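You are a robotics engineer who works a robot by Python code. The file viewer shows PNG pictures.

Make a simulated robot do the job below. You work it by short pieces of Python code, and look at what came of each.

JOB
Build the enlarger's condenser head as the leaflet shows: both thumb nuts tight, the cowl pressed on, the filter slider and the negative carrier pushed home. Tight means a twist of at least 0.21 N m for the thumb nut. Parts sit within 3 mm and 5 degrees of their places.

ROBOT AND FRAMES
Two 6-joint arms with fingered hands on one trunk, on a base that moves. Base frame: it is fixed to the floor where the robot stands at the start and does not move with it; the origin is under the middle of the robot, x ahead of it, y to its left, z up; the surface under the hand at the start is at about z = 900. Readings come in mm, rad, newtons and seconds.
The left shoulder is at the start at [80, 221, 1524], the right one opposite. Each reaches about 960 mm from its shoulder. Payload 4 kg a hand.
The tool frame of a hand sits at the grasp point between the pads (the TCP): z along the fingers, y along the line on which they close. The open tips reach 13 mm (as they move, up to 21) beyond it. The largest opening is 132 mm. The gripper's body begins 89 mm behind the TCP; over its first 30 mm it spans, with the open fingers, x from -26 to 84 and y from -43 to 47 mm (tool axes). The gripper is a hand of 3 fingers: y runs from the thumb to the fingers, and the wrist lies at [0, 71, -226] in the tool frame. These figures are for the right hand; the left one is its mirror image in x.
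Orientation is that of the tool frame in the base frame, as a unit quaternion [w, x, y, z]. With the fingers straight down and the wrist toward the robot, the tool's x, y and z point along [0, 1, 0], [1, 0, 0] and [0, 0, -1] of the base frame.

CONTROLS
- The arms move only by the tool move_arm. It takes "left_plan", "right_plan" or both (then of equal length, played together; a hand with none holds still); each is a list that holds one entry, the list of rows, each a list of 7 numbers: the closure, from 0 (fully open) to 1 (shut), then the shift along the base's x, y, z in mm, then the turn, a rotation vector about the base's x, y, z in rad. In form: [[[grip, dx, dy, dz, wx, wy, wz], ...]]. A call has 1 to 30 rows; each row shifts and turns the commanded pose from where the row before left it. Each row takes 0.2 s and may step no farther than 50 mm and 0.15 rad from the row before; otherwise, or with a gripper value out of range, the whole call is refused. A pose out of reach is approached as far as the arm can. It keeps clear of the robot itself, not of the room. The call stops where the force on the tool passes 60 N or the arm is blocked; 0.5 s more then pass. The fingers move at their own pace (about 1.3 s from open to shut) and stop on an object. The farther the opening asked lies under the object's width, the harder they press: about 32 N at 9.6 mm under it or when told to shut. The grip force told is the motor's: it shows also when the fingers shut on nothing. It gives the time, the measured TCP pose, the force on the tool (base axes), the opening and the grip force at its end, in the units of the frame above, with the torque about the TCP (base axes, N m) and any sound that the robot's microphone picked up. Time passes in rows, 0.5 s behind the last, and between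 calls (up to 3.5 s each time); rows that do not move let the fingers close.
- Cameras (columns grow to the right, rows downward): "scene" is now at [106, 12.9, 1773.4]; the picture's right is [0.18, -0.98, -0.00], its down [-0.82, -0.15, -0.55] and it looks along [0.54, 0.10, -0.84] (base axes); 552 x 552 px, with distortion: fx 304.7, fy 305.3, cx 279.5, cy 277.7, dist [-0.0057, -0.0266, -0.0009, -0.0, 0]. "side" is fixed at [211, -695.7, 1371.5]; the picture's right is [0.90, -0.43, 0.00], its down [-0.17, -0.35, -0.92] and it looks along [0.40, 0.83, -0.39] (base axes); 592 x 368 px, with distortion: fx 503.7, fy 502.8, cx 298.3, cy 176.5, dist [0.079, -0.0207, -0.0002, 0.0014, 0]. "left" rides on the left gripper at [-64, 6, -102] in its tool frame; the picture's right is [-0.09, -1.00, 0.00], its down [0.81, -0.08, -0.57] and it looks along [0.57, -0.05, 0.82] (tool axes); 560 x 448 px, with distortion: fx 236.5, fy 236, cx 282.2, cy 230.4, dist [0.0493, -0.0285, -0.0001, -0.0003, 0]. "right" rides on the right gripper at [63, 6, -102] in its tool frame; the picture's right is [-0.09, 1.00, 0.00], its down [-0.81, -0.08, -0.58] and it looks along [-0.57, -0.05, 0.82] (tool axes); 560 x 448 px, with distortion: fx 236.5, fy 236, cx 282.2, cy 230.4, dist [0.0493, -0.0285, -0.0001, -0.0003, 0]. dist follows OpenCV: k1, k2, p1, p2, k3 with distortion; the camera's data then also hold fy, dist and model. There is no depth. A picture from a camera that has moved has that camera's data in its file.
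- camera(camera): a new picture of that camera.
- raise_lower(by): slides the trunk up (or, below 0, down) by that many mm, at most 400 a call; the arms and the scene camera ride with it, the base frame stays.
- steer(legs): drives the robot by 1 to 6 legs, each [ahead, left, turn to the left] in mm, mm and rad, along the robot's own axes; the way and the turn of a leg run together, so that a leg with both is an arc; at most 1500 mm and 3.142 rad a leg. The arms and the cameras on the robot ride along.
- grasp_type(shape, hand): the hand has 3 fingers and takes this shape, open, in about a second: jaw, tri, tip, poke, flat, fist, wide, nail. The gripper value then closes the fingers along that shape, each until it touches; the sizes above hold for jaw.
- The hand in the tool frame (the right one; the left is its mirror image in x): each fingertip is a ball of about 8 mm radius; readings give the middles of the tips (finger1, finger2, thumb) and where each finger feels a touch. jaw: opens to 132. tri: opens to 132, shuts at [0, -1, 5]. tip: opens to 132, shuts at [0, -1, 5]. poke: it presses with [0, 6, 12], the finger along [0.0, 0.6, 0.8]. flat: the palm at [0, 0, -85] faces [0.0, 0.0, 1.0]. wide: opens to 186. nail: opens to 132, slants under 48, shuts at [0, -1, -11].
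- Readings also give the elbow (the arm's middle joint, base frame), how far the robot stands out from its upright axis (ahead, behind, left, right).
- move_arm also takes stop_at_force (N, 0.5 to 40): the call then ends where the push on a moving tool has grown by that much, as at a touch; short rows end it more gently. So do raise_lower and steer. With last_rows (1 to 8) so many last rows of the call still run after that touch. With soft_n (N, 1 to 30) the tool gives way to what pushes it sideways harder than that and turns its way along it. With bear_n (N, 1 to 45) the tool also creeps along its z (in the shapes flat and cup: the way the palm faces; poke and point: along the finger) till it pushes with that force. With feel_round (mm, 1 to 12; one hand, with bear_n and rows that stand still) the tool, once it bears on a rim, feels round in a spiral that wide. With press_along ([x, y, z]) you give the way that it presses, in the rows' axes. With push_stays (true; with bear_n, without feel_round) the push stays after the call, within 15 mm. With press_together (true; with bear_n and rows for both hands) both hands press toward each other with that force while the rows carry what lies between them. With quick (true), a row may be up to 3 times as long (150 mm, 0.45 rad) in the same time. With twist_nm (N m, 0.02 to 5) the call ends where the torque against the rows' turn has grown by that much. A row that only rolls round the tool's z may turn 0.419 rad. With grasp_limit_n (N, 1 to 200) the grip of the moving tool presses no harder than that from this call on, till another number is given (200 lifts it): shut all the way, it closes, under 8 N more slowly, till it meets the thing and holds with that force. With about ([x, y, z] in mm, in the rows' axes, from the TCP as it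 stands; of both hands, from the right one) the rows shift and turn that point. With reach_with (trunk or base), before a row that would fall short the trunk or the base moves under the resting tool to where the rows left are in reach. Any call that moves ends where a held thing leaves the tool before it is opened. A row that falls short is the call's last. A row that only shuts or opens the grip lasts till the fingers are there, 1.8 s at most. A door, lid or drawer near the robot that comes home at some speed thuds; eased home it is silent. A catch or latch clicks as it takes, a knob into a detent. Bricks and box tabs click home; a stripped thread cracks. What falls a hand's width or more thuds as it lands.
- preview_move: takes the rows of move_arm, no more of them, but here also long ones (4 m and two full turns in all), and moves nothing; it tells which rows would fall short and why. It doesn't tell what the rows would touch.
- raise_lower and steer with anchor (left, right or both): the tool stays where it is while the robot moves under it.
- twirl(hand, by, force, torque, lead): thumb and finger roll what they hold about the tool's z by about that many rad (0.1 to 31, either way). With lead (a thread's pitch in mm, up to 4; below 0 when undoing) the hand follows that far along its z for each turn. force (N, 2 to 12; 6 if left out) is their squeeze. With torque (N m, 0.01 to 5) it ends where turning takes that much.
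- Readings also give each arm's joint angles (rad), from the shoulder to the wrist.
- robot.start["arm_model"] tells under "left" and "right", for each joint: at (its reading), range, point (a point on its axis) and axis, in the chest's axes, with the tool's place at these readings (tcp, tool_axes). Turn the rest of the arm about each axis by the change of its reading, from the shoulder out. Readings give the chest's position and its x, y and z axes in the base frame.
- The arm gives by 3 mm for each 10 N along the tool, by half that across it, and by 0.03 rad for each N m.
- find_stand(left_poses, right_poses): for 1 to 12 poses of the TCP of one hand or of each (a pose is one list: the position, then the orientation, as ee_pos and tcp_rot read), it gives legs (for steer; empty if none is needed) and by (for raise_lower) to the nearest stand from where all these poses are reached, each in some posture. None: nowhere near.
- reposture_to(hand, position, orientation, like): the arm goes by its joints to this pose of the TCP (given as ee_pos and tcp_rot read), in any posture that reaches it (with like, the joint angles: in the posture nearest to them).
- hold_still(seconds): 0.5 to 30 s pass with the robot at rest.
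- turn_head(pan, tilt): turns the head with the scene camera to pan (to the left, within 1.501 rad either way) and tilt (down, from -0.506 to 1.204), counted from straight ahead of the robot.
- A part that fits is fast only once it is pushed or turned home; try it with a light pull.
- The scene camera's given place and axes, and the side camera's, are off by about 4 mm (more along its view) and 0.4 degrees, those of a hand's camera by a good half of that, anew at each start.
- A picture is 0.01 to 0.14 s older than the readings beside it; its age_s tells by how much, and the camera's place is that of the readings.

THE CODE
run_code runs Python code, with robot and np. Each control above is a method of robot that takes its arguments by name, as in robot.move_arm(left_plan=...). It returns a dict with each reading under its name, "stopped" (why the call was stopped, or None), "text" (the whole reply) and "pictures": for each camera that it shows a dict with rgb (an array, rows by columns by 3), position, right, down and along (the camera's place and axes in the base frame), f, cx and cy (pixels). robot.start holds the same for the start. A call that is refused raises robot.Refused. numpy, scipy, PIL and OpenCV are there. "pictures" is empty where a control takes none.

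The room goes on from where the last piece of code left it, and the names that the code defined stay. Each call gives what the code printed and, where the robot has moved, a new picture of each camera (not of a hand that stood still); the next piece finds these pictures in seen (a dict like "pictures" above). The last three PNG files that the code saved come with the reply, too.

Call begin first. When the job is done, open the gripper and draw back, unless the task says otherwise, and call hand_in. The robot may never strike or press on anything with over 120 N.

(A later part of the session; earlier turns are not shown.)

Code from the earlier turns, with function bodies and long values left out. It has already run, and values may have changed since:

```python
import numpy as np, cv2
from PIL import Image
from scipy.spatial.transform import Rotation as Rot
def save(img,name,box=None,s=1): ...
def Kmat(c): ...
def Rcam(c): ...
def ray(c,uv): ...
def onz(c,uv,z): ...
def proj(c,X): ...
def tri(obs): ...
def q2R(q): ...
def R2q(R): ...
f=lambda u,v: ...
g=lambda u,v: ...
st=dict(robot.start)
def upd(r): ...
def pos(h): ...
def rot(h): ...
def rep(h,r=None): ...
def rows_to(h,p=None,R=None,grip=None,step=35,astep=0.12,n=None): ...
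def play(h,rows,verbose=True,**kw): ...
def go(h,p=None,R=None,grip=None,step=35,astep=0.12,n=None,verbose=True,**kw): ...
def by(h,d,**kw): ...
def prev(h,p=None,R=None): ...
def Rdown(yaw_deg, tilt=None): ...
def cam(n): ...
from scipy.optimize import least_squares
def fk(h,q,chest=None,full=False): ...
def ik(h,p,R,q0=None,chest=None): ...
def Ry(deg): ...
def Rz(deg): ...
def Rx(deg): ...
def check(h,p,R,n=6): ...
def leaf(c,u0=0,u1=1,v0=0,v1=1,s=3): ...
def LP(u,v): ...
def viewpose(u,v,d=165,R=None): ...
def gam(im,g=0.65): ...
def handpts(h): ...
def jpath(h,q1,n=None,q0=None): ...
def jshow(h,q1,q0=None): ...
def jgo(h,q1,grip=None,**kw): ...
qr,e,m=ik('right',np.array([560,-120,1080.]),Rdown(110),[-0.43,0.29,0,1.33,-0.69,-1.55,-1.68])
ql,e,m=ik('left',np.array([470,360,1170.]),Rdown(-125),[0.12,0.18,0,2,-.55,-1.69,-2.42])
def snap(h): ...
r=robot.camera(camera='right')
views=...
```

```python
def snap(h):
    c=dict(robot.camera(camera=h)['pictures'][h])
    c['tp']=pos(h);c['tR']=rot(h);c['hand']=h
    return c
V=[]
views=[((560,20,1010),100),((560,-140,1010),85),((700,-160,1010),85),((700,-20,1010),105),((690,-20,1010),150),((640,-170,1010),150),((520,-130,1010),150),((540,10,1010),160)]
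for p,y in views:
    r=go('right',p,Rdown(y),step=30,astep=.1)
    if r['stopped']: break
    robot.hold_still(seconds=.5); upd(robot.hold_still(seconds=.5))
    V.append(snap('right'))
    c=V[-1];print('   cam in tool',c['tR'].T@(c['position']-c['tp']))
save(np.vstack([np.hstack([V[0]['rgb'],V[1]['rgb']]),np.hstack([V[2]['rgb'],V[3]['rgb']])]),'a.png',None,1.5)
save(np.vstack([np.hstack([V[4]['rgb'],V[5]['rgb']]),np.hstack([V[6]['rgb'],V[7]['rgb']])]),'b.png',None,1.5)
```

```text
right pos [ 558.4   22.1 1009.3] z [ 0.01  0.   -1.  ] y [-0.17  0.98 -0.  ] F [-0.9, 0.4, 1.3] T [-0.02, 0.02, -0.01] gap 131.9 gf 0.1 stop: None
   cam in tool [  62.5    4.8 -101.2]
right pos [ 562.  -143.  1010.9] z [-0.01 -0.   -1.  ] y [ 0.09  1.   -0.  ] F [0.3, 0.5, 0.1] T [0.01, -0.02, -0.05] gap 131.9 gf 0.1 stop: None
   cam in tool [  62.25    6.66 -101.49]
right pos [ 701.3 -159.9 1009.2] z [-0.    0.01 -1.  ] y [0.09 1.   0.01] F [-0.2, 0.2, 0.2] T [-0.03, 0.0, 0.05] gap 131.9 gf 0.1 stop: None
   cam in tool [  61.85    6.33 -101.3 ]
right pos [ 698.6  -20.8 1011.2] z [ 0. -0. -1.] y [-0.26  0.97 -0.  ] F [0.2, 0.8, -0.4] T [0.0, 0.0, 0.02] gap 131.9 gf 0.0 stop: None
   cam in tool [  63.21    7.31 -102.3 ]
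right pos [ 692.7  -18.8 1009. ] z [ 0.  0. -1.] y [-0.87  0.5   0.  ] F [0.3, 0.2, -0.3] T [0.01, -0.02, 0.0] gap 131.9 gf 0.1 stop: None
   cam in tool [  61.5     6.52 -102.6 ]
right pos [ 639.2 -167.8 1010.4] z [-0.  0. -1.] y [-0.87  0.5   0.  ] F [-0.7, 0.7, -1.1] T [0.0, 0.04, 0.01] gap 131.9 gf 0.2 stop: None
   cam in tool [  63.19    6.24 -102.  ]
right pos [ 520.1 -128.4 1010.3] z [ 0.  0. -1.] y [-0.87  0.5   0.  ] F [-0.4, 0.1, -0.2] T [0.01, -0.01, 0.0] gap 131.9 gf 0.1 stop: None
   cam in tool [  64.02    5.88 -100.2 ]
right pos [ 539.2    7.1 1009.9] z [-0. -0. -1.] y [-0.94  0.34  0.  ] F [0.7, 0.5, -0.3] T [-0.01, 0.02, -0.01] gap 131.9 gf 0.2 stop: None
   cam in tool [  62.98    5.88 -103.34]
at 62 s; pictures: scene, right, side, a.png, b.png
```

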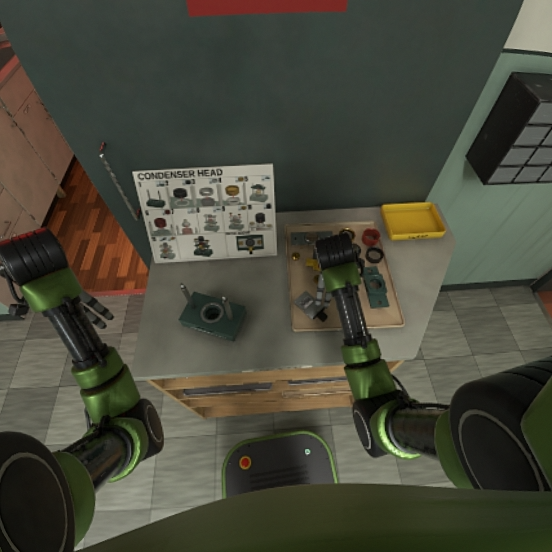

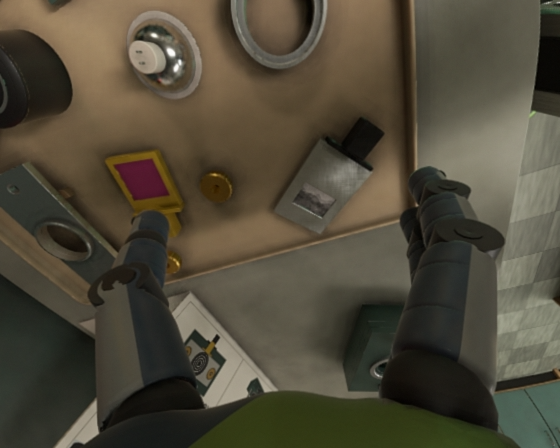

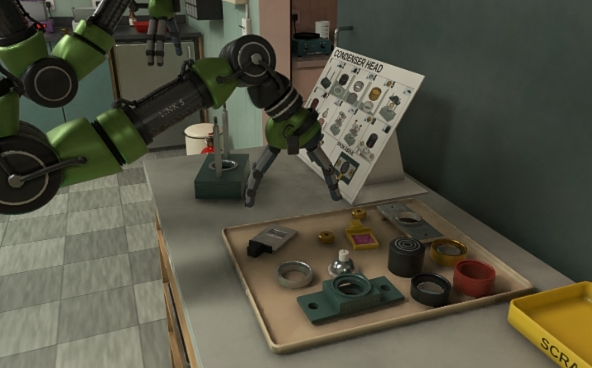

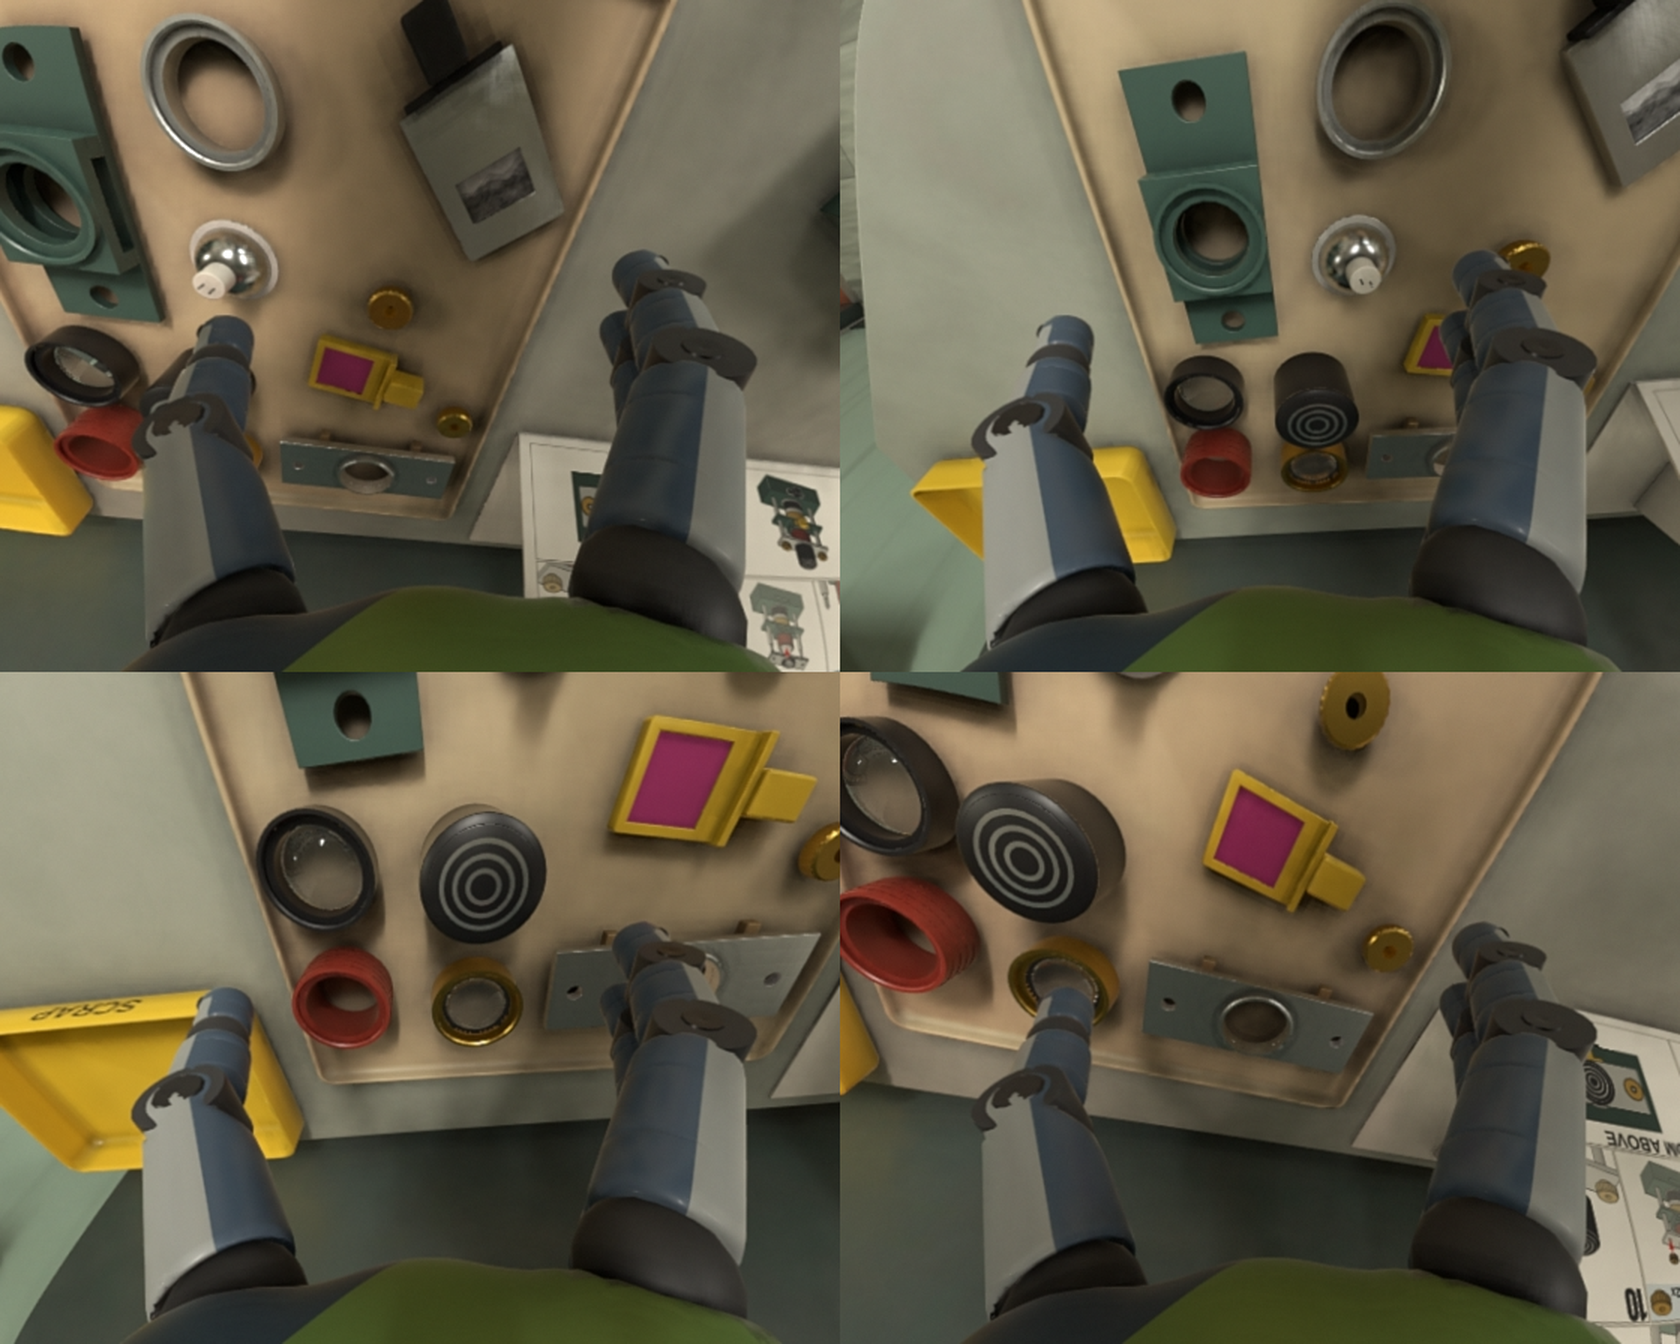

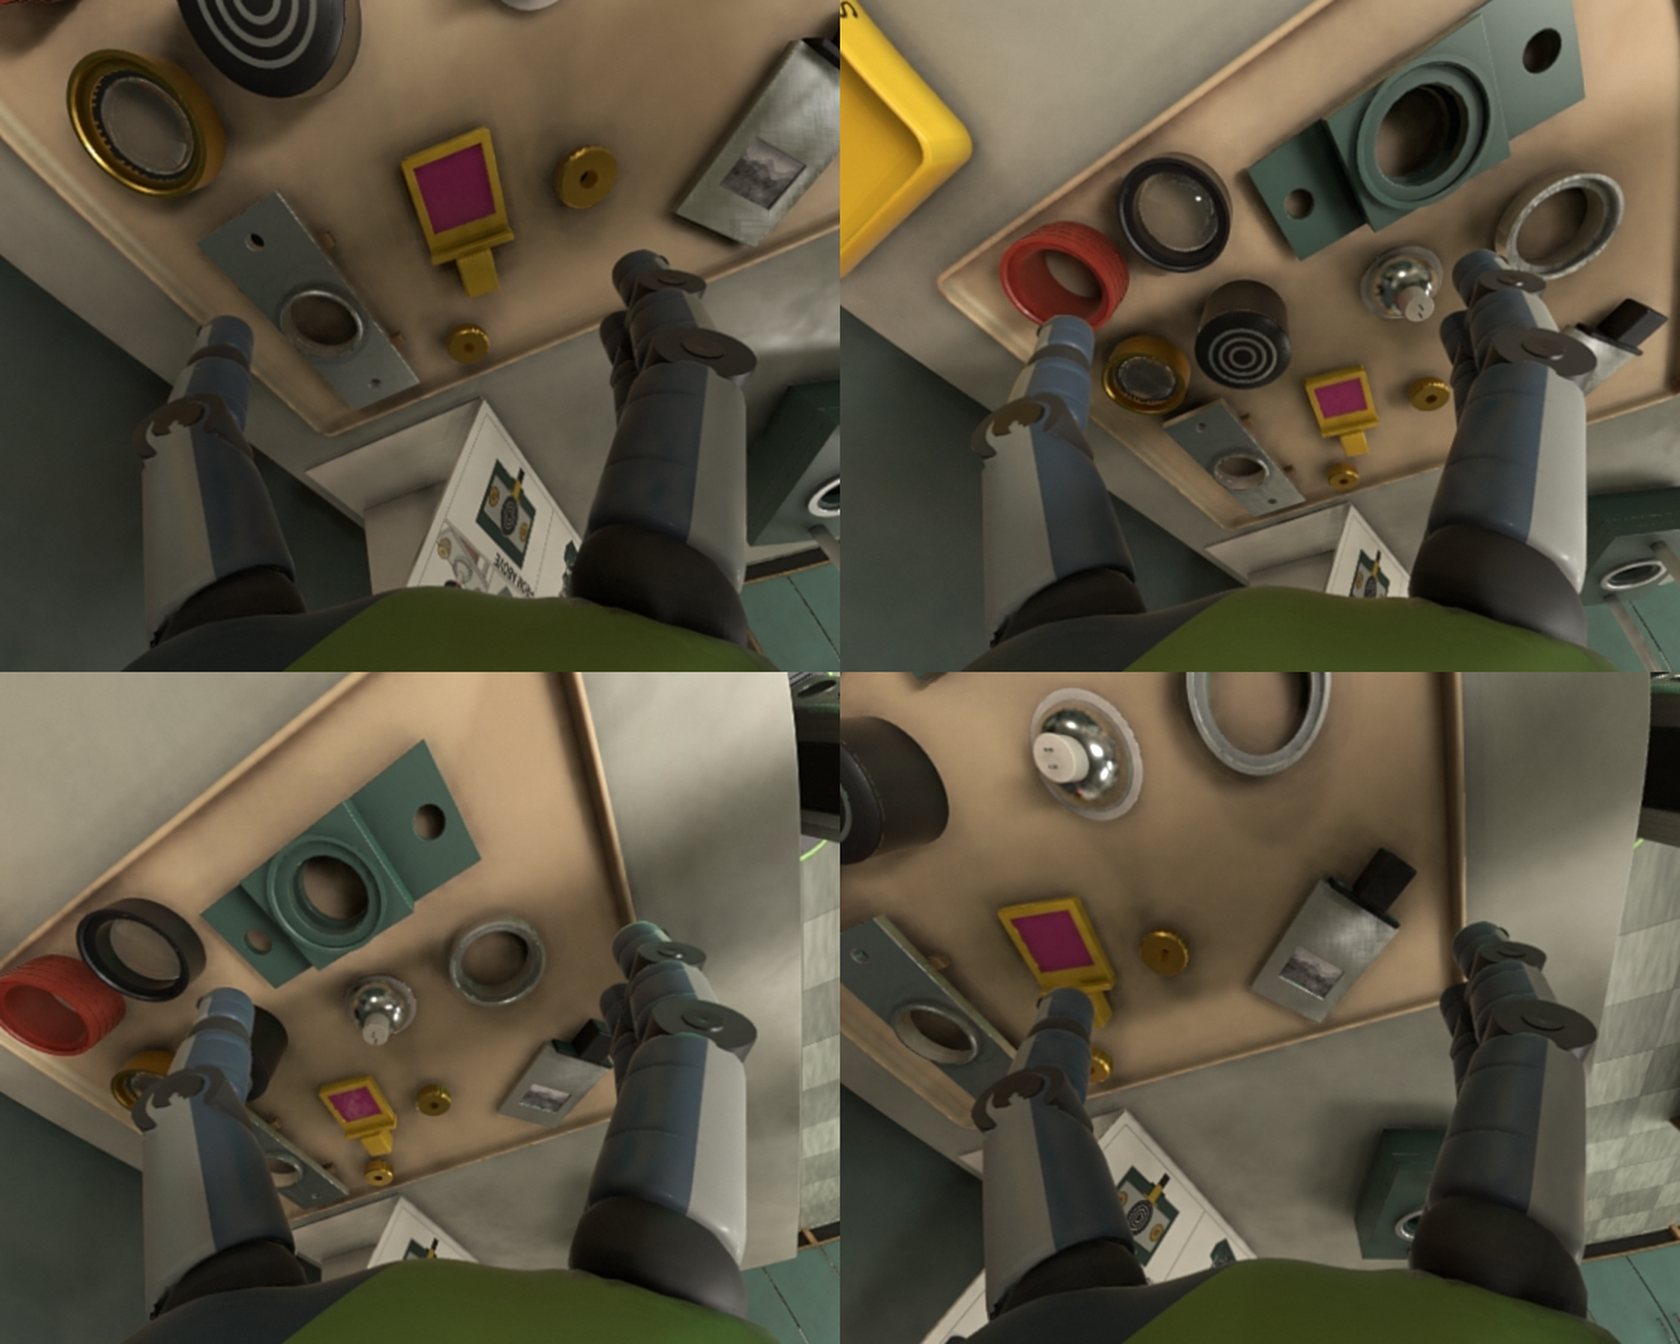

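```python
off={0:(0,0),1:(840,0),2:(0,672),3:(840,672),4:(0,0),5:(840,0),6:(0,672),7:(840,672)}
def m2(i,u,v): return np.array([(u-off[i][0]+.5)/1.5-.5,(v-off[i][1]+.5)/1.5-.5])
def magenta(c):
    im=c['rgb'].astype(float); s=(im[...,2]-im[...,1])
    s=cv2.resize(s,None,fx=4,fy=4,interpolation=cv2.INTER_CUBIC)
    m=((s>8)&(cv2.resize(im[...,0]-im[...,1],None,fx=4,fy=4)>30)).astype(np.uint8)
    cs,_=cv2.findContours(m,cv2.RETR_EXTERNAL,cv2.CHAIN_APPROX_NONE);k=max(cs,key=cv2.contourArea)
    X=onz(c,(k[:,0]+.5)/4-.5,915)
    (x,y),(w,hh),a=cv2.minAreaRect(X[:,:2].astype(np.float32))
    return proj(c,np.array([x,y,915.])),(x,y,w,hh,a)
pts={'mag':{}, 
 'cowl':{1:(1316,423),2:(483,886),3:(1020,860),5:(1242,356)},
 'bh1':{0:(18,61),1:(1189,101),5:(1541,50),6:(429,821)},
 'bh2':{0:(105,297),1:(1233,320),2:(352,717),5:(1298,204),6:(258,941)},
 'bc1':{0:(78,27),1:(1246,51),5:(1585,98),6:(481,861)},
 'bc2':{1:(1119,71),6:(423,739)},
 'bc3':{0:(161,321),1:(1278,336),2:(423,750),3:(1000,704),5:(1299,260),6:(276,989)},
 'bc4':{1:(1196,343),2:(303,768),5:(1248,171),6:(201,914)},
 'ph1':{0:(299,467),2:(574,993),3:(1168,1003),4:(254,241),5:(1202,427),7:(859,956)},
 'ph2':{0:(431,481),2:(772,978),3:(1335,1041),4:(374,383),5:(1272,501)},
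 'nut1':{3:(1355,707),4:(589,179),5:(1431,398),6:(434,1104),7:(1165,956)},
 'nut2':{0:(455,427),3:(1391,952),4:(469,348),5:(1344,479),6:(379,1176)},
 'lamp':{0:(209,284),1:(1365,282),5:(1419,309),6:(375,1034),7:(1053,759)},
 'cc1':{0:(471,262),4:(677,214),6:(499,1109),7:(1251,987)},
 'cc2':{0:(563,210),4:(752,245),6:(553,1126),7:(1322,1021)},
 'lf':{0:(519,433),3:(1444,1008),4:(483,398),5:(1349,505),6:(400,1196),7:(1126,1110)},
}
obs={k:{i:m2(i,*uv) for i,uv in d.items()} for k,d in pts.items()}
for i in (0,2,3,4,5,6,7):
    uv,info=magenta(V[i]);obs['mag'][i]=uv;print(i,np.round(info,1))
def corr(c,x):
    d=dict(c);R=Rcam(c);U,_,Vt=np.linalg.svd(R);R=U@Vt
    d['position']=np.array(c['position'])+R@x[:3]
    R=R@Rot.from_rotvec(x[3:6]/100).as_matrix()
    d['right'],d['down'],d['along']=R.T
    return d
def BA(V,obs,prior=(2.5,.45),pv=None):
    names=list(obs);X0=np.array([tri([(V[i],uv) for i,uv in obs[k].items()])[0] for k in names]);n=len(names)
    def res(x):
        C=[corr(c,x[:6]) for c in V]
        if pv: C=[corr(c,x[6+3*n+6*j:12+3*n+6*j]) for j,c in enumerate(C)]
        r=[x[:3]/prior[0]*.5,x[3:6]/prior[1]*.5]
        for j,k in enumerate(names):
            for i,uv in obs[k].items(): r.append(proj(C[i],x[6+3*j:9+3*j])-uv)
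        if pv: 
            e=x[6+3*n:].reshape(-1,6); r+= [(e[:,:3]/pv[0]*.5).ravel(),(e[:,3:]/pv[1]*.5).ravel()]
        return np.concatenate(r)
    x0=np.r_[np.zeros(6),X0.ravel(),np.zeros(6*len(V) if pv else 0)]
    s=least_squares(res,x0,loss='soft_l1',f_scale=.8)
    print('rms before',np.sqrt(np.mean(res(x0)**2)),'after',np.sqrt(np.mean(s.fun**2)),'x',s.x[:6],'sd',.5*np.sqrt(np.diag(np.linalg.inv(s.jac.T@s.jac)))[:6])
    if pv: print(s.x[6+3*n:].reshape(-1,6))
    return s.x[:6],{k:s.x[6+3*j:9+3*j] for j,k in enumerate(names)}
xc,XP=BA(V,obs)
xc2,XP2=BA(V,obs,pv=(.7,.2))
for k in XP: print(k,XP[k],XP2[k])
```

```text
0 [660.4 -27.5  31.5  30.2  73.6]
2 [666.7 -35.4  32.4  33.2  73.9]
3 [666.  -27.2  32.9  32.9  73.9]
4 [666.3 -25.9  32.3  32.7  74. ]
5 [662.9 -32.5  29.7  31.8  73.6]
6 [656.4 -31.   29.   30.4  73.9]
7 [660.1 -24.8  32.2  31.8  74. ]
rms before 2.8095175597312125 after 1.5645323177720736 x [-1.06 -7.33 -1.9  -0.49  0.25  0.34] sd [0.41 2.02 2.78 0.19 0.14 0.1 ]
rms before 2.4605187797694548 after 1.2855306251190324 x [-0.15 -5.02 -2.59 -0.08 -0.07  0.02] sd [0.77 2.25 2.97 0.27 0.26 0.26]
[[ 0.77  0.62 -0.47  0.12  0.12 -0.05]
 [-0.41 -0.19 -0.42 -0.   -0.06 -0.02]
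 [ 0.22  0.1  -0.36 -0.    0.03  0.21]
 [-0.24  0.04  0.51 -0.09  0.06 -0.12]
 [ 0.33 -0.72  0.16  0.06  0.13 -0.16]
 [ 0.14  0.04  0.19 -0.06 -0.12  0.01]
 [-0.88  0.6  -0.75 -0.03 -0.14 -0.04]
 [-0.   -0.91  1.17 -0.01 -0.03  0.21]]
mag [662.28 -29.3  904.23] [662.78 -29.05 905.96]
cowl [ 680.64 -129.18  942.77] [ 681.71 -128.86  944.44]
bh1 [ 490.65 -166.27  905.97] [ 491.56 -166.01  908.25]
bh2 [ 611.13 -173.93  905.61] [ 611.82 -173.41  907.96]
bc1 [ 477.95 -134.89  904.14] [ 478.72 -135.07  906.35]
bc2 [ 474.44 -193.96  900.77] [ 475.35 -193.62  906.9 ]
bc3 [ 627.42 -145.92  905.96] [ 628.36 -145.6   908.09]
bc4 [ 624.34 -202.32  904.1 ] [ 624.87 -202.    907.78]
ph1 [767.82 -73.42 912.4 ] [768.4  -72.86 913.29]
ph2 [779.91  45.67 912.93] [780.79  46.5  913.39]
nut1 [604.39   4.5  910.28] [604.84   4.31 911.75]
nut2 [708.89  60.84 909.1 ] [708.95  60.45 911.08]
lamp [584.62 -92.3  932.94] [585.16 -91.78 933.96]
cc1 [569.73  50.97 902.86] [569.86  51.38 904.39]
cc2 [537.38  99.03 900.6 ] [537.68  97.99 902.53]
lf [731.6  120.81 895.04] [731.73 121.47 895.39]
at 62 s; pictures: none, as the robot has not moved
```

```python
C=[corr(c,xc) for c in V]
for k in obs: print(k,{i:tuple(np.round(proj(C[i],XP[k])-uv,1).tolist()) for i,uv in obs[k].items()})
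```

```text
mag {0: (1.1, 0.5), 2: (0.3, 0.3), 3: (-1.3, 1.2), 4: (1.2, -1.0), 5: (0.2, -0.4), 6: (-0.5, 0.4), 7: (1.5, -0.4)}
cowl {1: (-0.8, 0.6), 2: (-0.4, -0.3), 3: (0.3, 0.5), 5: (1.3, 0.0)}
bh1 {0: (0.3, 0.1), 1: (-2.0, -0.9), 5: (0.1, 0.2), 6: (-0.9, 0.5)}
bh2 {0: (0.6, 0.1), 1: (-1.3, 0.0), 2: (0.6, -0.2), 5: (0.4, -0.7), 6: (-1.7, 0.5)}
bc1 {0: (-1.0, -0.0), 1: (0.1, -1.2), 5: (-2.1, 1.6), 6: (-0.0, -0.3)}
bc2 {1: (0.0, -0.6), 6: (-0.8, 0.2)}
bc3 {0: (0.5, 1.1), 1: (-1.2, -1.4), 2: (0.4, -0.7), 3: (-0.3, 0.9), 5: (0.9, -0.0), 6: (-1.6, -0.3)}
bc4 {1: (0.1, -1.3), 2: (-0.1, 0.1), 5: (0.0, -0.2), 6: (-0.3, 0.7)}
ph1 {0: (-0.3, -0.4), 2: (0.2, 0.2), 3: (-1.3, 1.5), 4: (0.7, -0.2), 5: (-0.4, 0.6), 7: (0.6, -0.3)}
ph2 {0: (0.4, -0.2), 2: (0.1, 0.8), 3: (-0.7, 0.5), 4: (1.7, -0.6), 5: (0.2, -0.0)}
nut1 {3: (-0.0, 1.3), 4: (0.8, -0.4), 5: (0.0, -0.1), 6: (-0.4, 0.8), 7: (0.9, -0.6)}
nut2 {0: (2.0, -0.7), 3: (-1.3, 0.4), 4: (0.8, -0.7), 5: (-0.2, 0.5), 6: (-0.2, 0.7)}
lamp {0: (0.3, 3.1), 1: (-1.2, -0.8), 5: (0.1, 0.3), 6: (-1.3, 1.7), 7: (1.5, -0.6)}
cc1 {0: (1.1, -0.3), 4: (-0.2, -2.8), 6: (-1.9, 2.1), 7: (0.0, 0.1)}
cc2 {0: (2.8, 0.6), 4: (0.3, -0.6), 6: (0.1, -0.5), 7: (-1.4, -0.4)}
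lf {0: (0.6, 1.3), 3: (6.6, -14.7), 4: (-0.4, -0.0), 5: (-0.0, -1.4), 6: (-1.2, 0.1), 7: (-0.9, -0.3)}
at 62 s; pictures: none, as the robot has not moved
```

```python
del obs['lf'][3]; del obs['lamp'][0]; del obs['cc1'][4]
def tiltR(yaw,tx=0,ty=0):
    # rotate about tool y by ty (positive: camera of right hand looks more straight down) and tool x by tx
    return Rdown(yaw)@Rot.from_euler('yx',[ty,tx],degrees=True).as_matrix()
views=[((540,120,1130),tiltR(150)),((520,330,1125),tiltR(155)),((500,330,1125),tiltR(118,0,0)),((500,340,1125),tiltR(195)),((490,310,1130),tiltR(160,0,28)),((440,330,1120),tiltR(120,0,-25))]
q=None
for p,R in views:
    q,e,m=ik('right',np.array(p,float),R,q);print(p,q,round(e,4),round(m,2),R[:,2],(np.array(p)+handpts('right')@R.T).min(0))
```

```text
(540, 120, 1130) [-0.38  0.31  0.    1.98 -0.54 -1.78 -2.49] 0.0 0.23 [ 0.  0. -1.] [ 458.99   37.25 1117.  ]
(520, 330, 1125) [-0.77  0.51  0.    1.63 -0.66 -1.79 -2.2 ] 0.0 0.21 [ 0.  0. -1.] [ 437.23  245.42 1112.  ]
(500, 330, 1125) [-0.8   0.53  0.    1.55 -0.81 -2.01 -1.72] 0.1707 0.0 [ 0.  0. -1.] [ 416.44  255.83 1112.  ]
(500, 340, 1125) [-0.75  0.41  0.    1.8  -0.3  -1.57 -2.76] 0.0 0.24 [ 0.  0. -1.] [ 415.62  253.69 1112.  ]
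(490, 310, 1130) [-0.86  0.64  0.    1.35 -0.9  -1.95 -2.49] 0.0 0.06 [-0.16 -0.44 -0.88] [ 404.82  273.17 1109.13]
(440, 330, 1120) [-0.96  0.25  0.    1.96 -0.9  -1.98 -1.45] 0.0 0.03 [ 0.37  0.21 -0.91] [ 328.32  255.6  1099.77]
at 62 s; pictures: none, as the robot has not moved
```

```python
def trunk(z):
    d=z-st['chest position'][2]
    if abs(d)>3: upd(robot.raise_lower(by=float(d)))
trunk(1575)
views=[((540,120,1130),tiltR(150)),((520,330,1125),tiltR(155)),((500,330,1125),tiltR(130,0,0)),((500,340,1125),tiltR(195)),((490,310,1130),tiltR(165,0,25)),((450,330,1125),tiltR(130,0,-22))]
VB=[]
for p,R in views:
    q,e,m=ik('right',np.array(p,float),R)
    if e>1e-3 or m<.03: print('skip',p,q); continue
    r=go('right',p,R,step=30,astep=.1)
    if r['stopped']: break
    upd(robot.hold_still(seconds=.5))
    VB.append(snap('right'))
def mosaic(cs,name,s=1.5,cols=2):
    ims=[c['rgb'] if isinstance(c,dict) else c for c in cs]
    while len(ims)%cols: ims.append(np.zeros_like(ims[0]))
    save(np.vstack([np.hstack(ims[i:i+cols]) for i in range(0,len(ims),cols)]),name,None,s)
mosaic(VB[:4],'a.png');mosaic(VB[4:],'b.png')
```

```text
right pos [ 540.1  118.3 1130.4] z [ 0.  0. -1.] y [-0.86  0.5  -0.  ] F [-1.3, 0.7, -0.5] T [-0.02, 0.03, 0.02] gap 131.9 gf 0.0 stop: None
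right pos [ 521.3  333.4 1124.8] z [-0.   -0.01 -1.  ] y [-0.9   0.43 -0.  ] F [0.9, 0.0, -0.2] T [0.01, -0.04, 0.0] gap 131.9 gf 0.1 stop: None
right pos [ 499.8  329.2 1123.4] z [ 0.  0. -1.] y [-0.64  0.77 -0.  ] F [-0.4, 0.3, -0.2] T [0.0, 0.01, -0.01] gap 131.9 gf 0.0 stop: None
right pos [ 500.8  337.9 1124.3] z [-0.  0. -1.] y [-0.96 -0.26 -0.  ] F [0.3, 0.2, -0.8] T [-0.01, 0.0, 0.01] gap 131.9 gf 0.0 stop: None
right pos [ 489.2  312.  1129.9] z [-0.11 -0.41 -0.91] y [-0.96  0.26 -0.  ] F [0.5, -0.5, 0.2] T [-0.02, -0.01, 0.0] gap 131.9 gf 0.1 stop: None
right pos [ 450.7  329.  1126.2] z [ 0.29  0.24 -0.93] y [-0.64  0.77 -0.  ] F [0.9, -0.7, 0.9] T [-0.02, -0.02, 0.01] gap 131.9 gf 0.0 stop: None
at 80 s; pictures: scene, right, left, side, a.png, b.png
```

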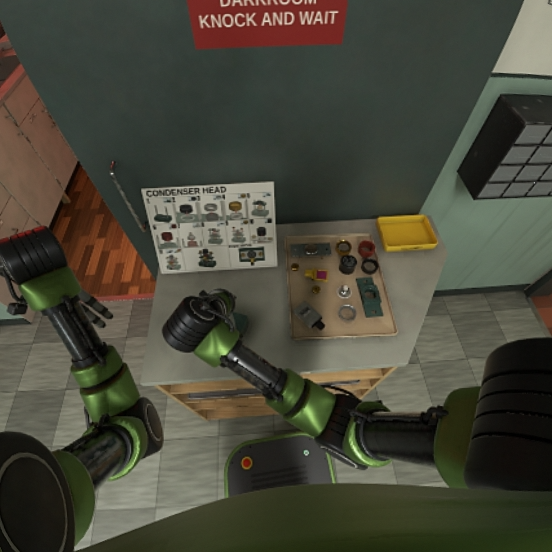

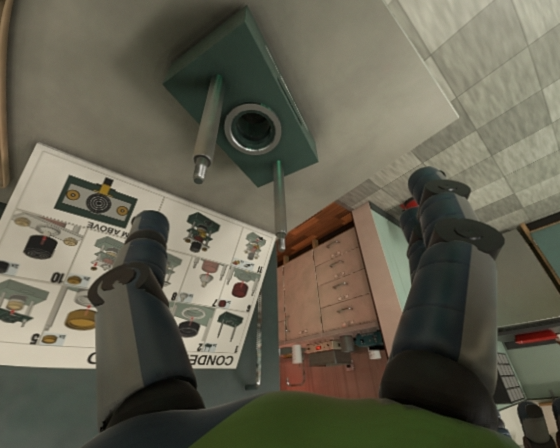

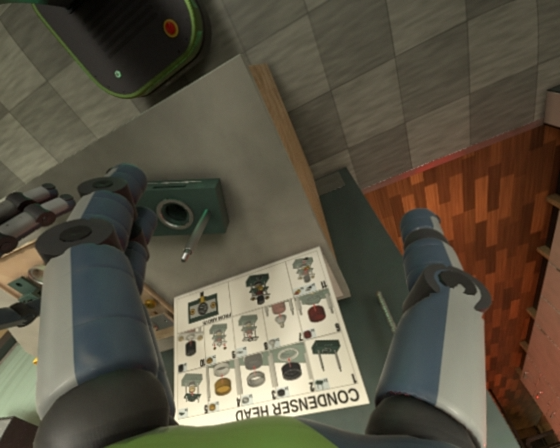

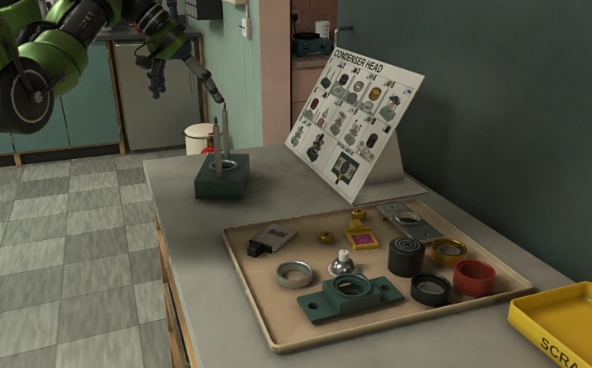

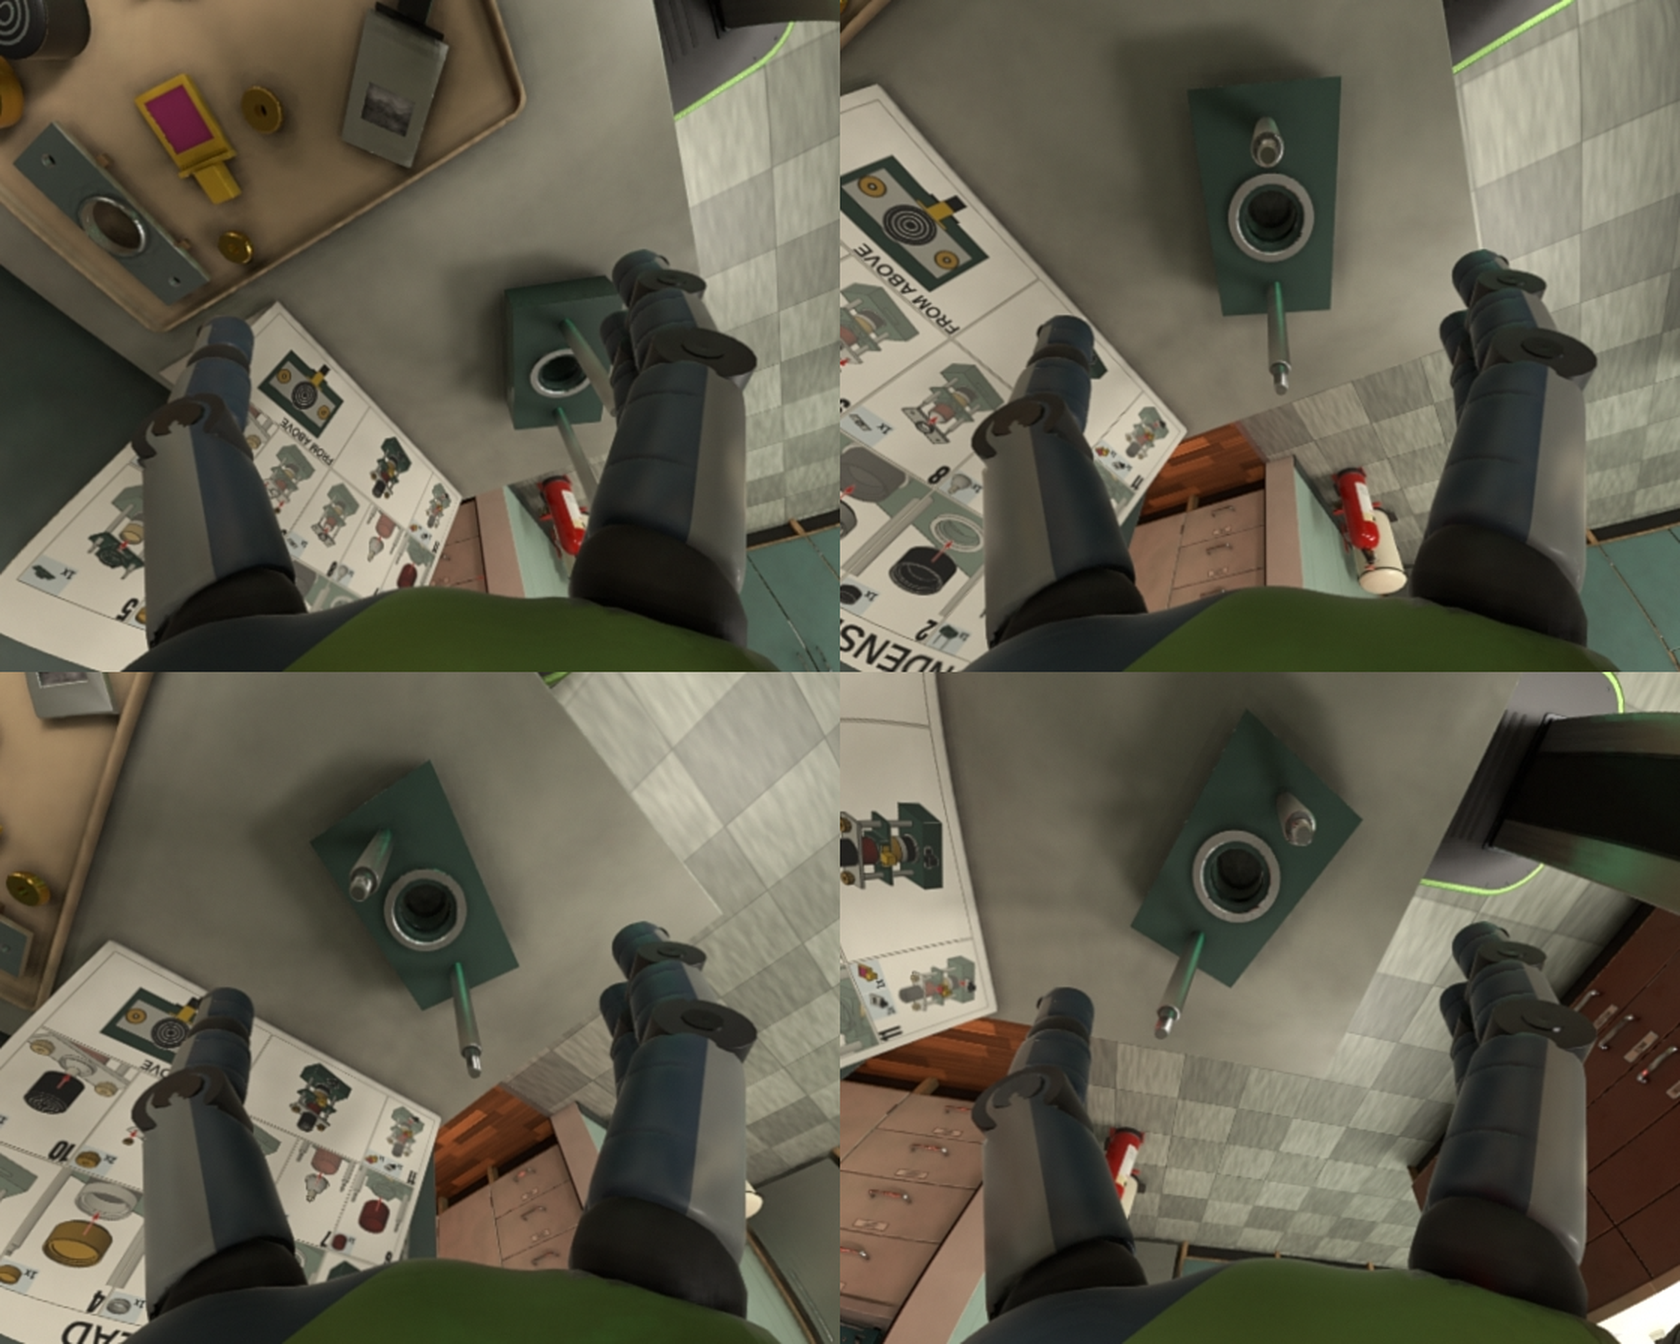

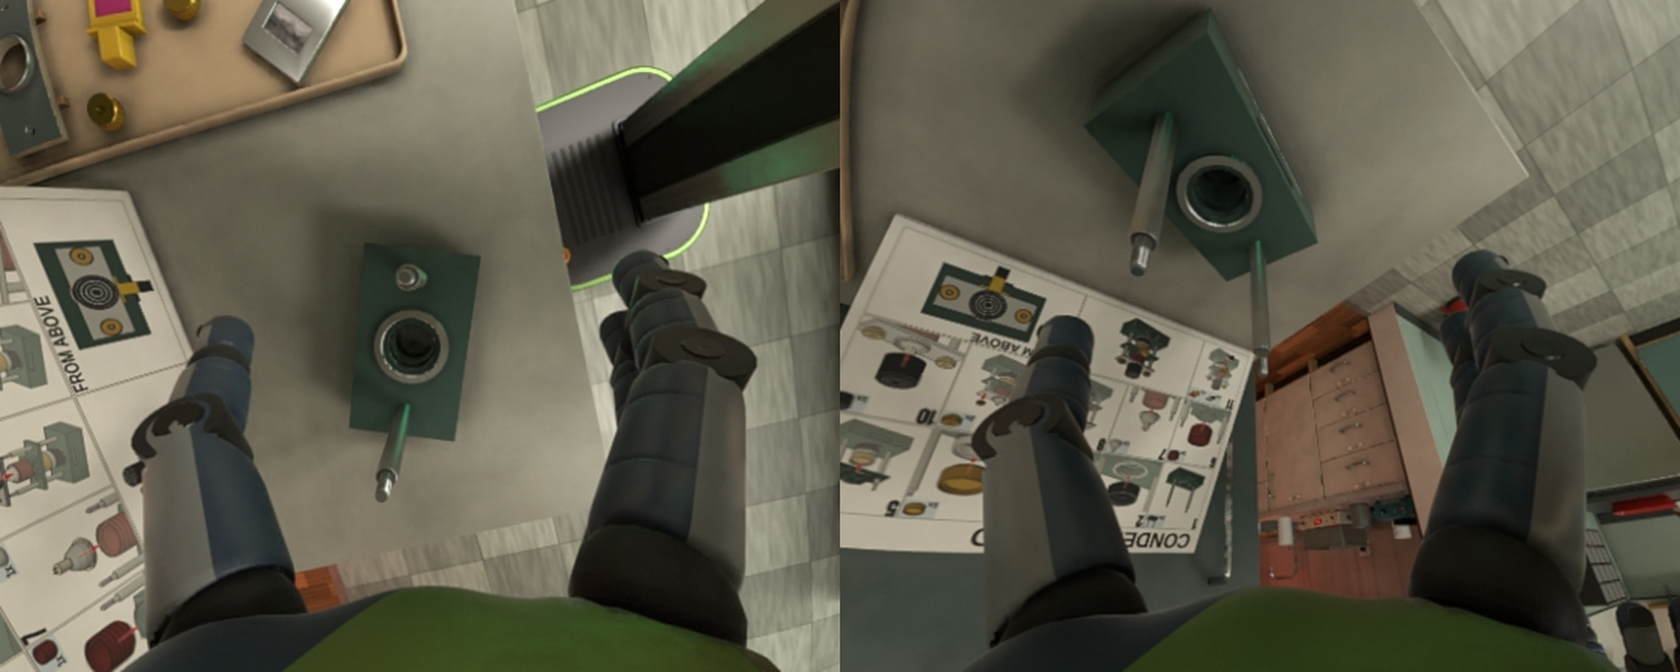

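```python
for j,o in enumerate([(0,0),(840,0),(0,672),(840,672),(0,0),(840,0)]): off[8+j]=o
VA=V+VB
pts2={
 'B_fr':{9:(1341,76),10:(430,761),11:(1362,820),12:(480,256),13:(1210,31)},
 'B_br':{8:(505,290),9:(1188,90),10:(311,843),11:(1247,709),12:(365,243),13:(1085,125)},
 'B_fl':{9:(1329,310),10:(518,966),11:(1230,987),12:(454,441),13:(1317,243)},
 'B_bl':{8:(515,429),9:(1223,316),10:(421,1010),11:(1131,926),12:(350,429),13:(1229,281)},
 'pR':{9:(1267,152),10:(360,893),11:(1301,833),12:(406,276),13:(1139,268)},
 'pL':{9:(1282,389),10:(474,1072),11:(1164,1033),12:(383,495),13:(1263,372)},
 'lfL':{8:(462,497),9:(1188,437),10:(441,1117),11:(996,1014),13:(1258,359)},
 'lf':{8:(277,301),9:(879,85),10:(110,940),12:(128,190),13:(897,214)},
 'ph1':{8:(49,160)},'ph2':{8:(174,282),12:(29,130)},'nut1':{8:(261,109)},'nut2':{8:(235,247),12:(103,110)},
 'cc1':{8:(343,139),12:(242,38)},'cc2':{8:(410,166),12:(297,80)},
}
for k,d in pts2.items():
    obs.setdefault(k,{}).update({i:m2(i,*uv) for i,uv in d.items()})
xc,XP=BA(VA,obs,pv=(.7,.15))
for k in XP: print(k,XP[k])
a,b=XP['pR'],XP['pL'];print((a+b)/2,np.linalg.norm(a-b),np.degrees(np.arctan2(*(b-a)[1::-1])))
cs=np.array([XP[k] for k in('B_fr','B_br','B_bl','B_fl')]);print(cs.mean(0),[np.linalg.norm(cs[i]-cs[i-1]) for i in range(4)],np.degrees(np.arctan2(*(cs[2]+cs[3]-cs[0]-cs[1])[1::-1])))
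```

```text
rms before 2.004663146153565 after 0.7263746073724048 x [-1.23 -0.29 -9.35  0.13  0.08  0.28] sd [0.58 1.04 1.44 0.19 0.17 0.14]
[[ 0.5   0.69 -0.18  0.05  0.08 -0.1 ]
 [-0.36  0.11 -0.42 -0.03 -0.03  0.  ]
 [ 0.27  0.02  0.1   0.01 -0.05  0.15]
 [-0.52  0.1   0.76 -0.08 -0.02 -0.05]
 [ 0.7  -1.01  0.04  0.08  0.18 -0.12]
 [ 0.46 -0.05  0.26 -0.05 -0.02  0.02]
 [-0.58  0.85 -1.06 -0.04 -0.05  0.  ]
 [ 0.01 -0.98  1.34  0.    0.03  0.13]
 [ 0.62  0.55 -0.36 -0.08  0.06  0.05]
 [-0.29  1.3   1.15  0.15 -0.14  0.01]
 [-0.16 -0.59 -1.13 -0.12  0.18 -0.  ]
 [-0.15 -0.1  -0.    0.03 -0.06 -0.06]
 [-0.62 -0.05 -0.1   0.   -0.1   0.04]
 [ 0.08 -0.8  -0.42  0.1  -0.   -0.03]]
mag [662.51 -29.87 914.22]
cowl [ 681.32 -129.64  952.75]
bh1 [ 491.33 -166.33  916.73]
bh2 [ 611.48 -173.93  916.14]
bc1 [ 478.55 -135.41  914.96]
bc2 [ 475.12 -193.96  915.15]
bc3 [ 628.02 -146.19  916.43]
bc4 [ 624.5  -202.47  916.06]
ph1 [768.21 -73.58 920.73]
ph2 [781.26  45.99 920.76]
nut1 [604.75   3.28 920.58]
nut2 [708.46  58.93 919.56]
lamp [585.37 -92.26 942.46]
cc1 [569.83  50.14 912.51]
cc2 [537.93  96.5  912.19]
lf [729.62 119.49 904.45]
B_fr [438.52 291.57 938.77]
B_br [530.36 245.6  934.42]
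B_fl [516.69 444.56 941.6 ]
B_bl [605.24 399.59 942.74]
pR [ 495.67  290.98 1075.88]
pL [ 548.8   399.26 1078.1 ]
lfL [767.45 545.76 903.68]
[ 522.23  345.12 1076.99] 120.6316232548219 63.86241099884266
[522.7  345.33 939.38] [np.float64(171.82574829586952), np.float64(102.79400337747052), np.float64(171.43247268506292), np.float64(99.31854120789146)] 63.49973281106573
at 80 s; pictures: none, as the robot has not moved
```

```python
from PIL import ImageDraw
def overlay(c,curves,name=None,box=None,s=3,g=1.0):
    img=c['rgb'] if g==1 else gam(c['rgb'],g)
    box=box or (0,0,img.shape[1],img.shape[0])
    im=Image.fromarray(np.ascontiguousarray(img[box[1]:box[3],box[0]:box[2]])).resize((int((box[2]-box[0])*s),int((box[3]-box[1])*s)),Image.BICUBIC)
    d=ImageDraw.Draw(im)
    for cv in curves:
        X,col=cv[0],cv[1]; cc=cv[2] if len(cv)>2 else c
        uv=(proj(cc,np.array(X).reshape(-1,3))+.5-np.array(box[:2]))*s-.5
        for u,v in uv: d.ellipse([u-1,v-1,u+1,v+1],fill=col)
    if name: im.save(name)
    return np.array(im)
def circ(cn,r,n=60,R=None):
    t=np.linspace(0,2*np.pi,n,endpoint=False);X=np.c_[r*np.cos(t),r*np.sin(t),0*t]
    return np.array(cn)+(X if R is None else X@R.T)
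def ball(c,cn,r):
    d=cn-c['position'];d/=np.linalg.norm(d);a=np.cross(d,[0,0,1.]);a/=np.linalg.norm(a)
    return circ(cn,r,40,np.array([a,np.cross(d,a),d]).T)
# nominal camera in tool frame, averaged
Tp=np.mean([c['tR'].T@(c['position']-c['tp']) for c in VA],0);TR_=np.mean([c['tR'].T@Rcam(c) for c in VA],0);U,_,Vt=np.linalg.svd(TR_);TR_=U@Vt
print(Tp,TR_.round(4),np.std([c['tR'].T@(c['position']-c['tp']) for c in VA],0))
def toolcam(c,x=None):
    d=dict(c);d['position']=Tp.copy();d['right'],d['down'],d['along']=TR_.T
    return d if x is None else corr(d,x)
c0=toolcam(V[2]);c1=toolcam(V[2],xc)
tips=np.array(st['right_fingertips']);print(tips)
cur=[(ball(c0,t,8),'red',c0) for t in tips]+[(ball(c1,t,8),'lime',c1) for t in tips]
a=overlay(c0,cur,box=(90,150,210,290),s=6,g=.7);b=overlay(c0,cur,box=(380,150,500,290),s=6,g=.7)
save(np.hstack([a,b]),'a.png')
```

```text
[  62.46    6.21 -101.84] [[-0.09 -0.81 -0.57]
 [ 1.   -0.08 -0.05]
 [ 0.   -0.58  0.82]] [0.91 0.67 0.78]
[[ 12.   73.8   4.6]
 [-12.   74.4   4.3]
 [  0.2 -74.8   4.4]]
at 80 s; pictures: a.png
```

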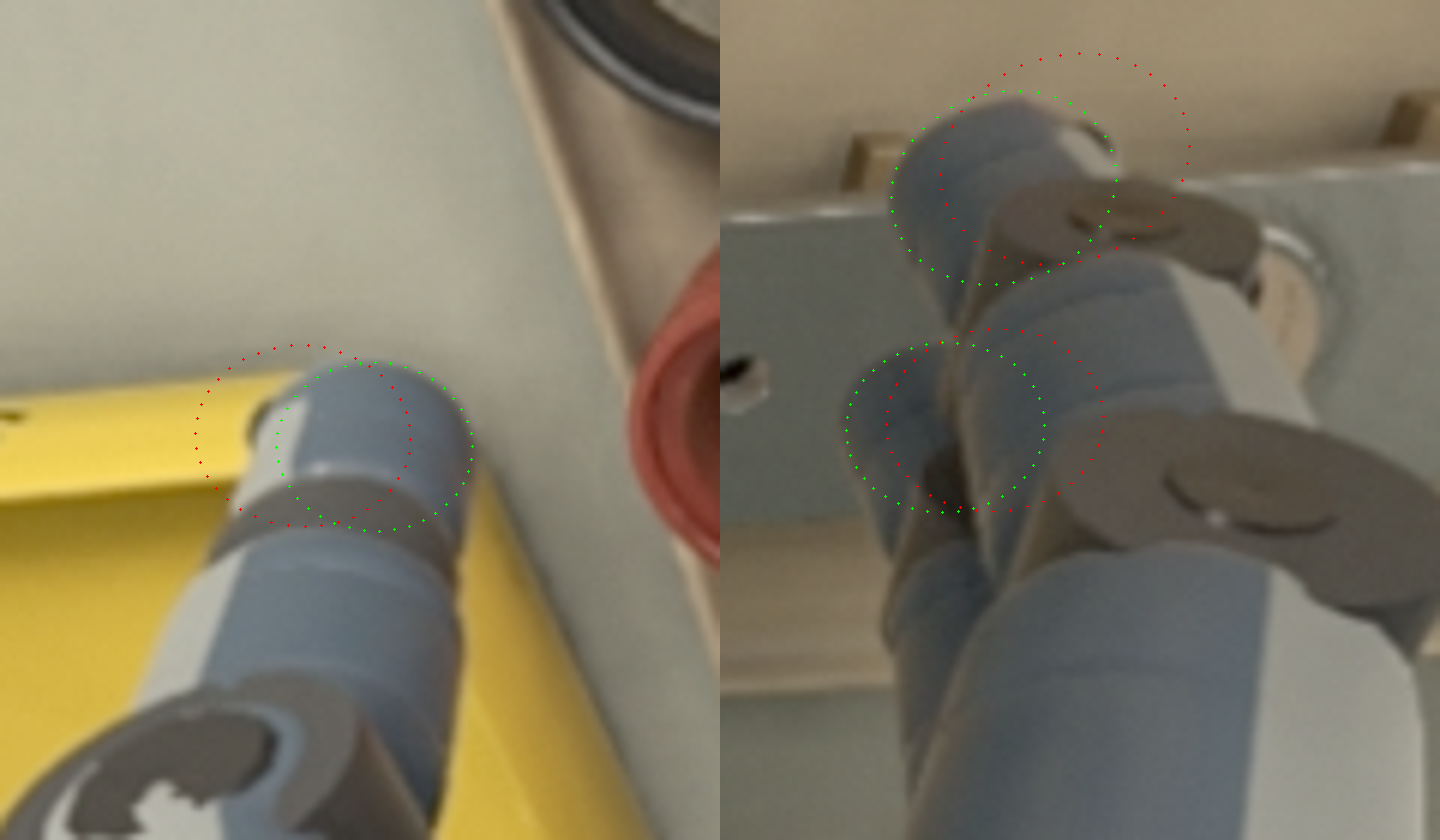

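```python
from scipy.ndimage import map_coordinates,gaussian_filter
def fromtcp(c):
    d=dict(c);d['position']=c['tp']+c['tR']@Tp;d['right'],d['down'],d['along']=(c['tR']@TR_).T;return d
print('tcp-derived');_=BA([fromtcp(c) for c in VA],obs)
print('reported');_=BA(VA,obs)
def avgcam(c):
    a=fromtcp(c);d=dict(c);d['position']=(a['position']+c['position'])/2
    d['right'],d['down'],d['along']=((Rcam(a)+Rcam(c))/2).T;return d
print('avg');_=BA([avgcam(c) for c in VA],obs)
```

```text
tcp-derived
rms before 2.4685999955778 after 1.1222176580156837 x [  0.31   0.66 -11.2    0.03  -0.43   0.22] sd [0.31 0.46 0.46 0.13 0.11 0.06]
reported
rms before 2.310260124732424 after 1.1109655630459656 x [-1.05 -0.83 -9.32 -0.05  0.1   0.25] sd [0.31 0.46 0.45 0.13 0.1  0.07]
avg
rms before 2.3301266928148543 after 1.0016248503337506 x [ -0.38  -0.13 -10.02  -0.    -0.17   0.24] sd [0.29 0.45 0.45 0.12 0.1  0.06]
at 80 s; pictures: none, as the robot has not moved
```

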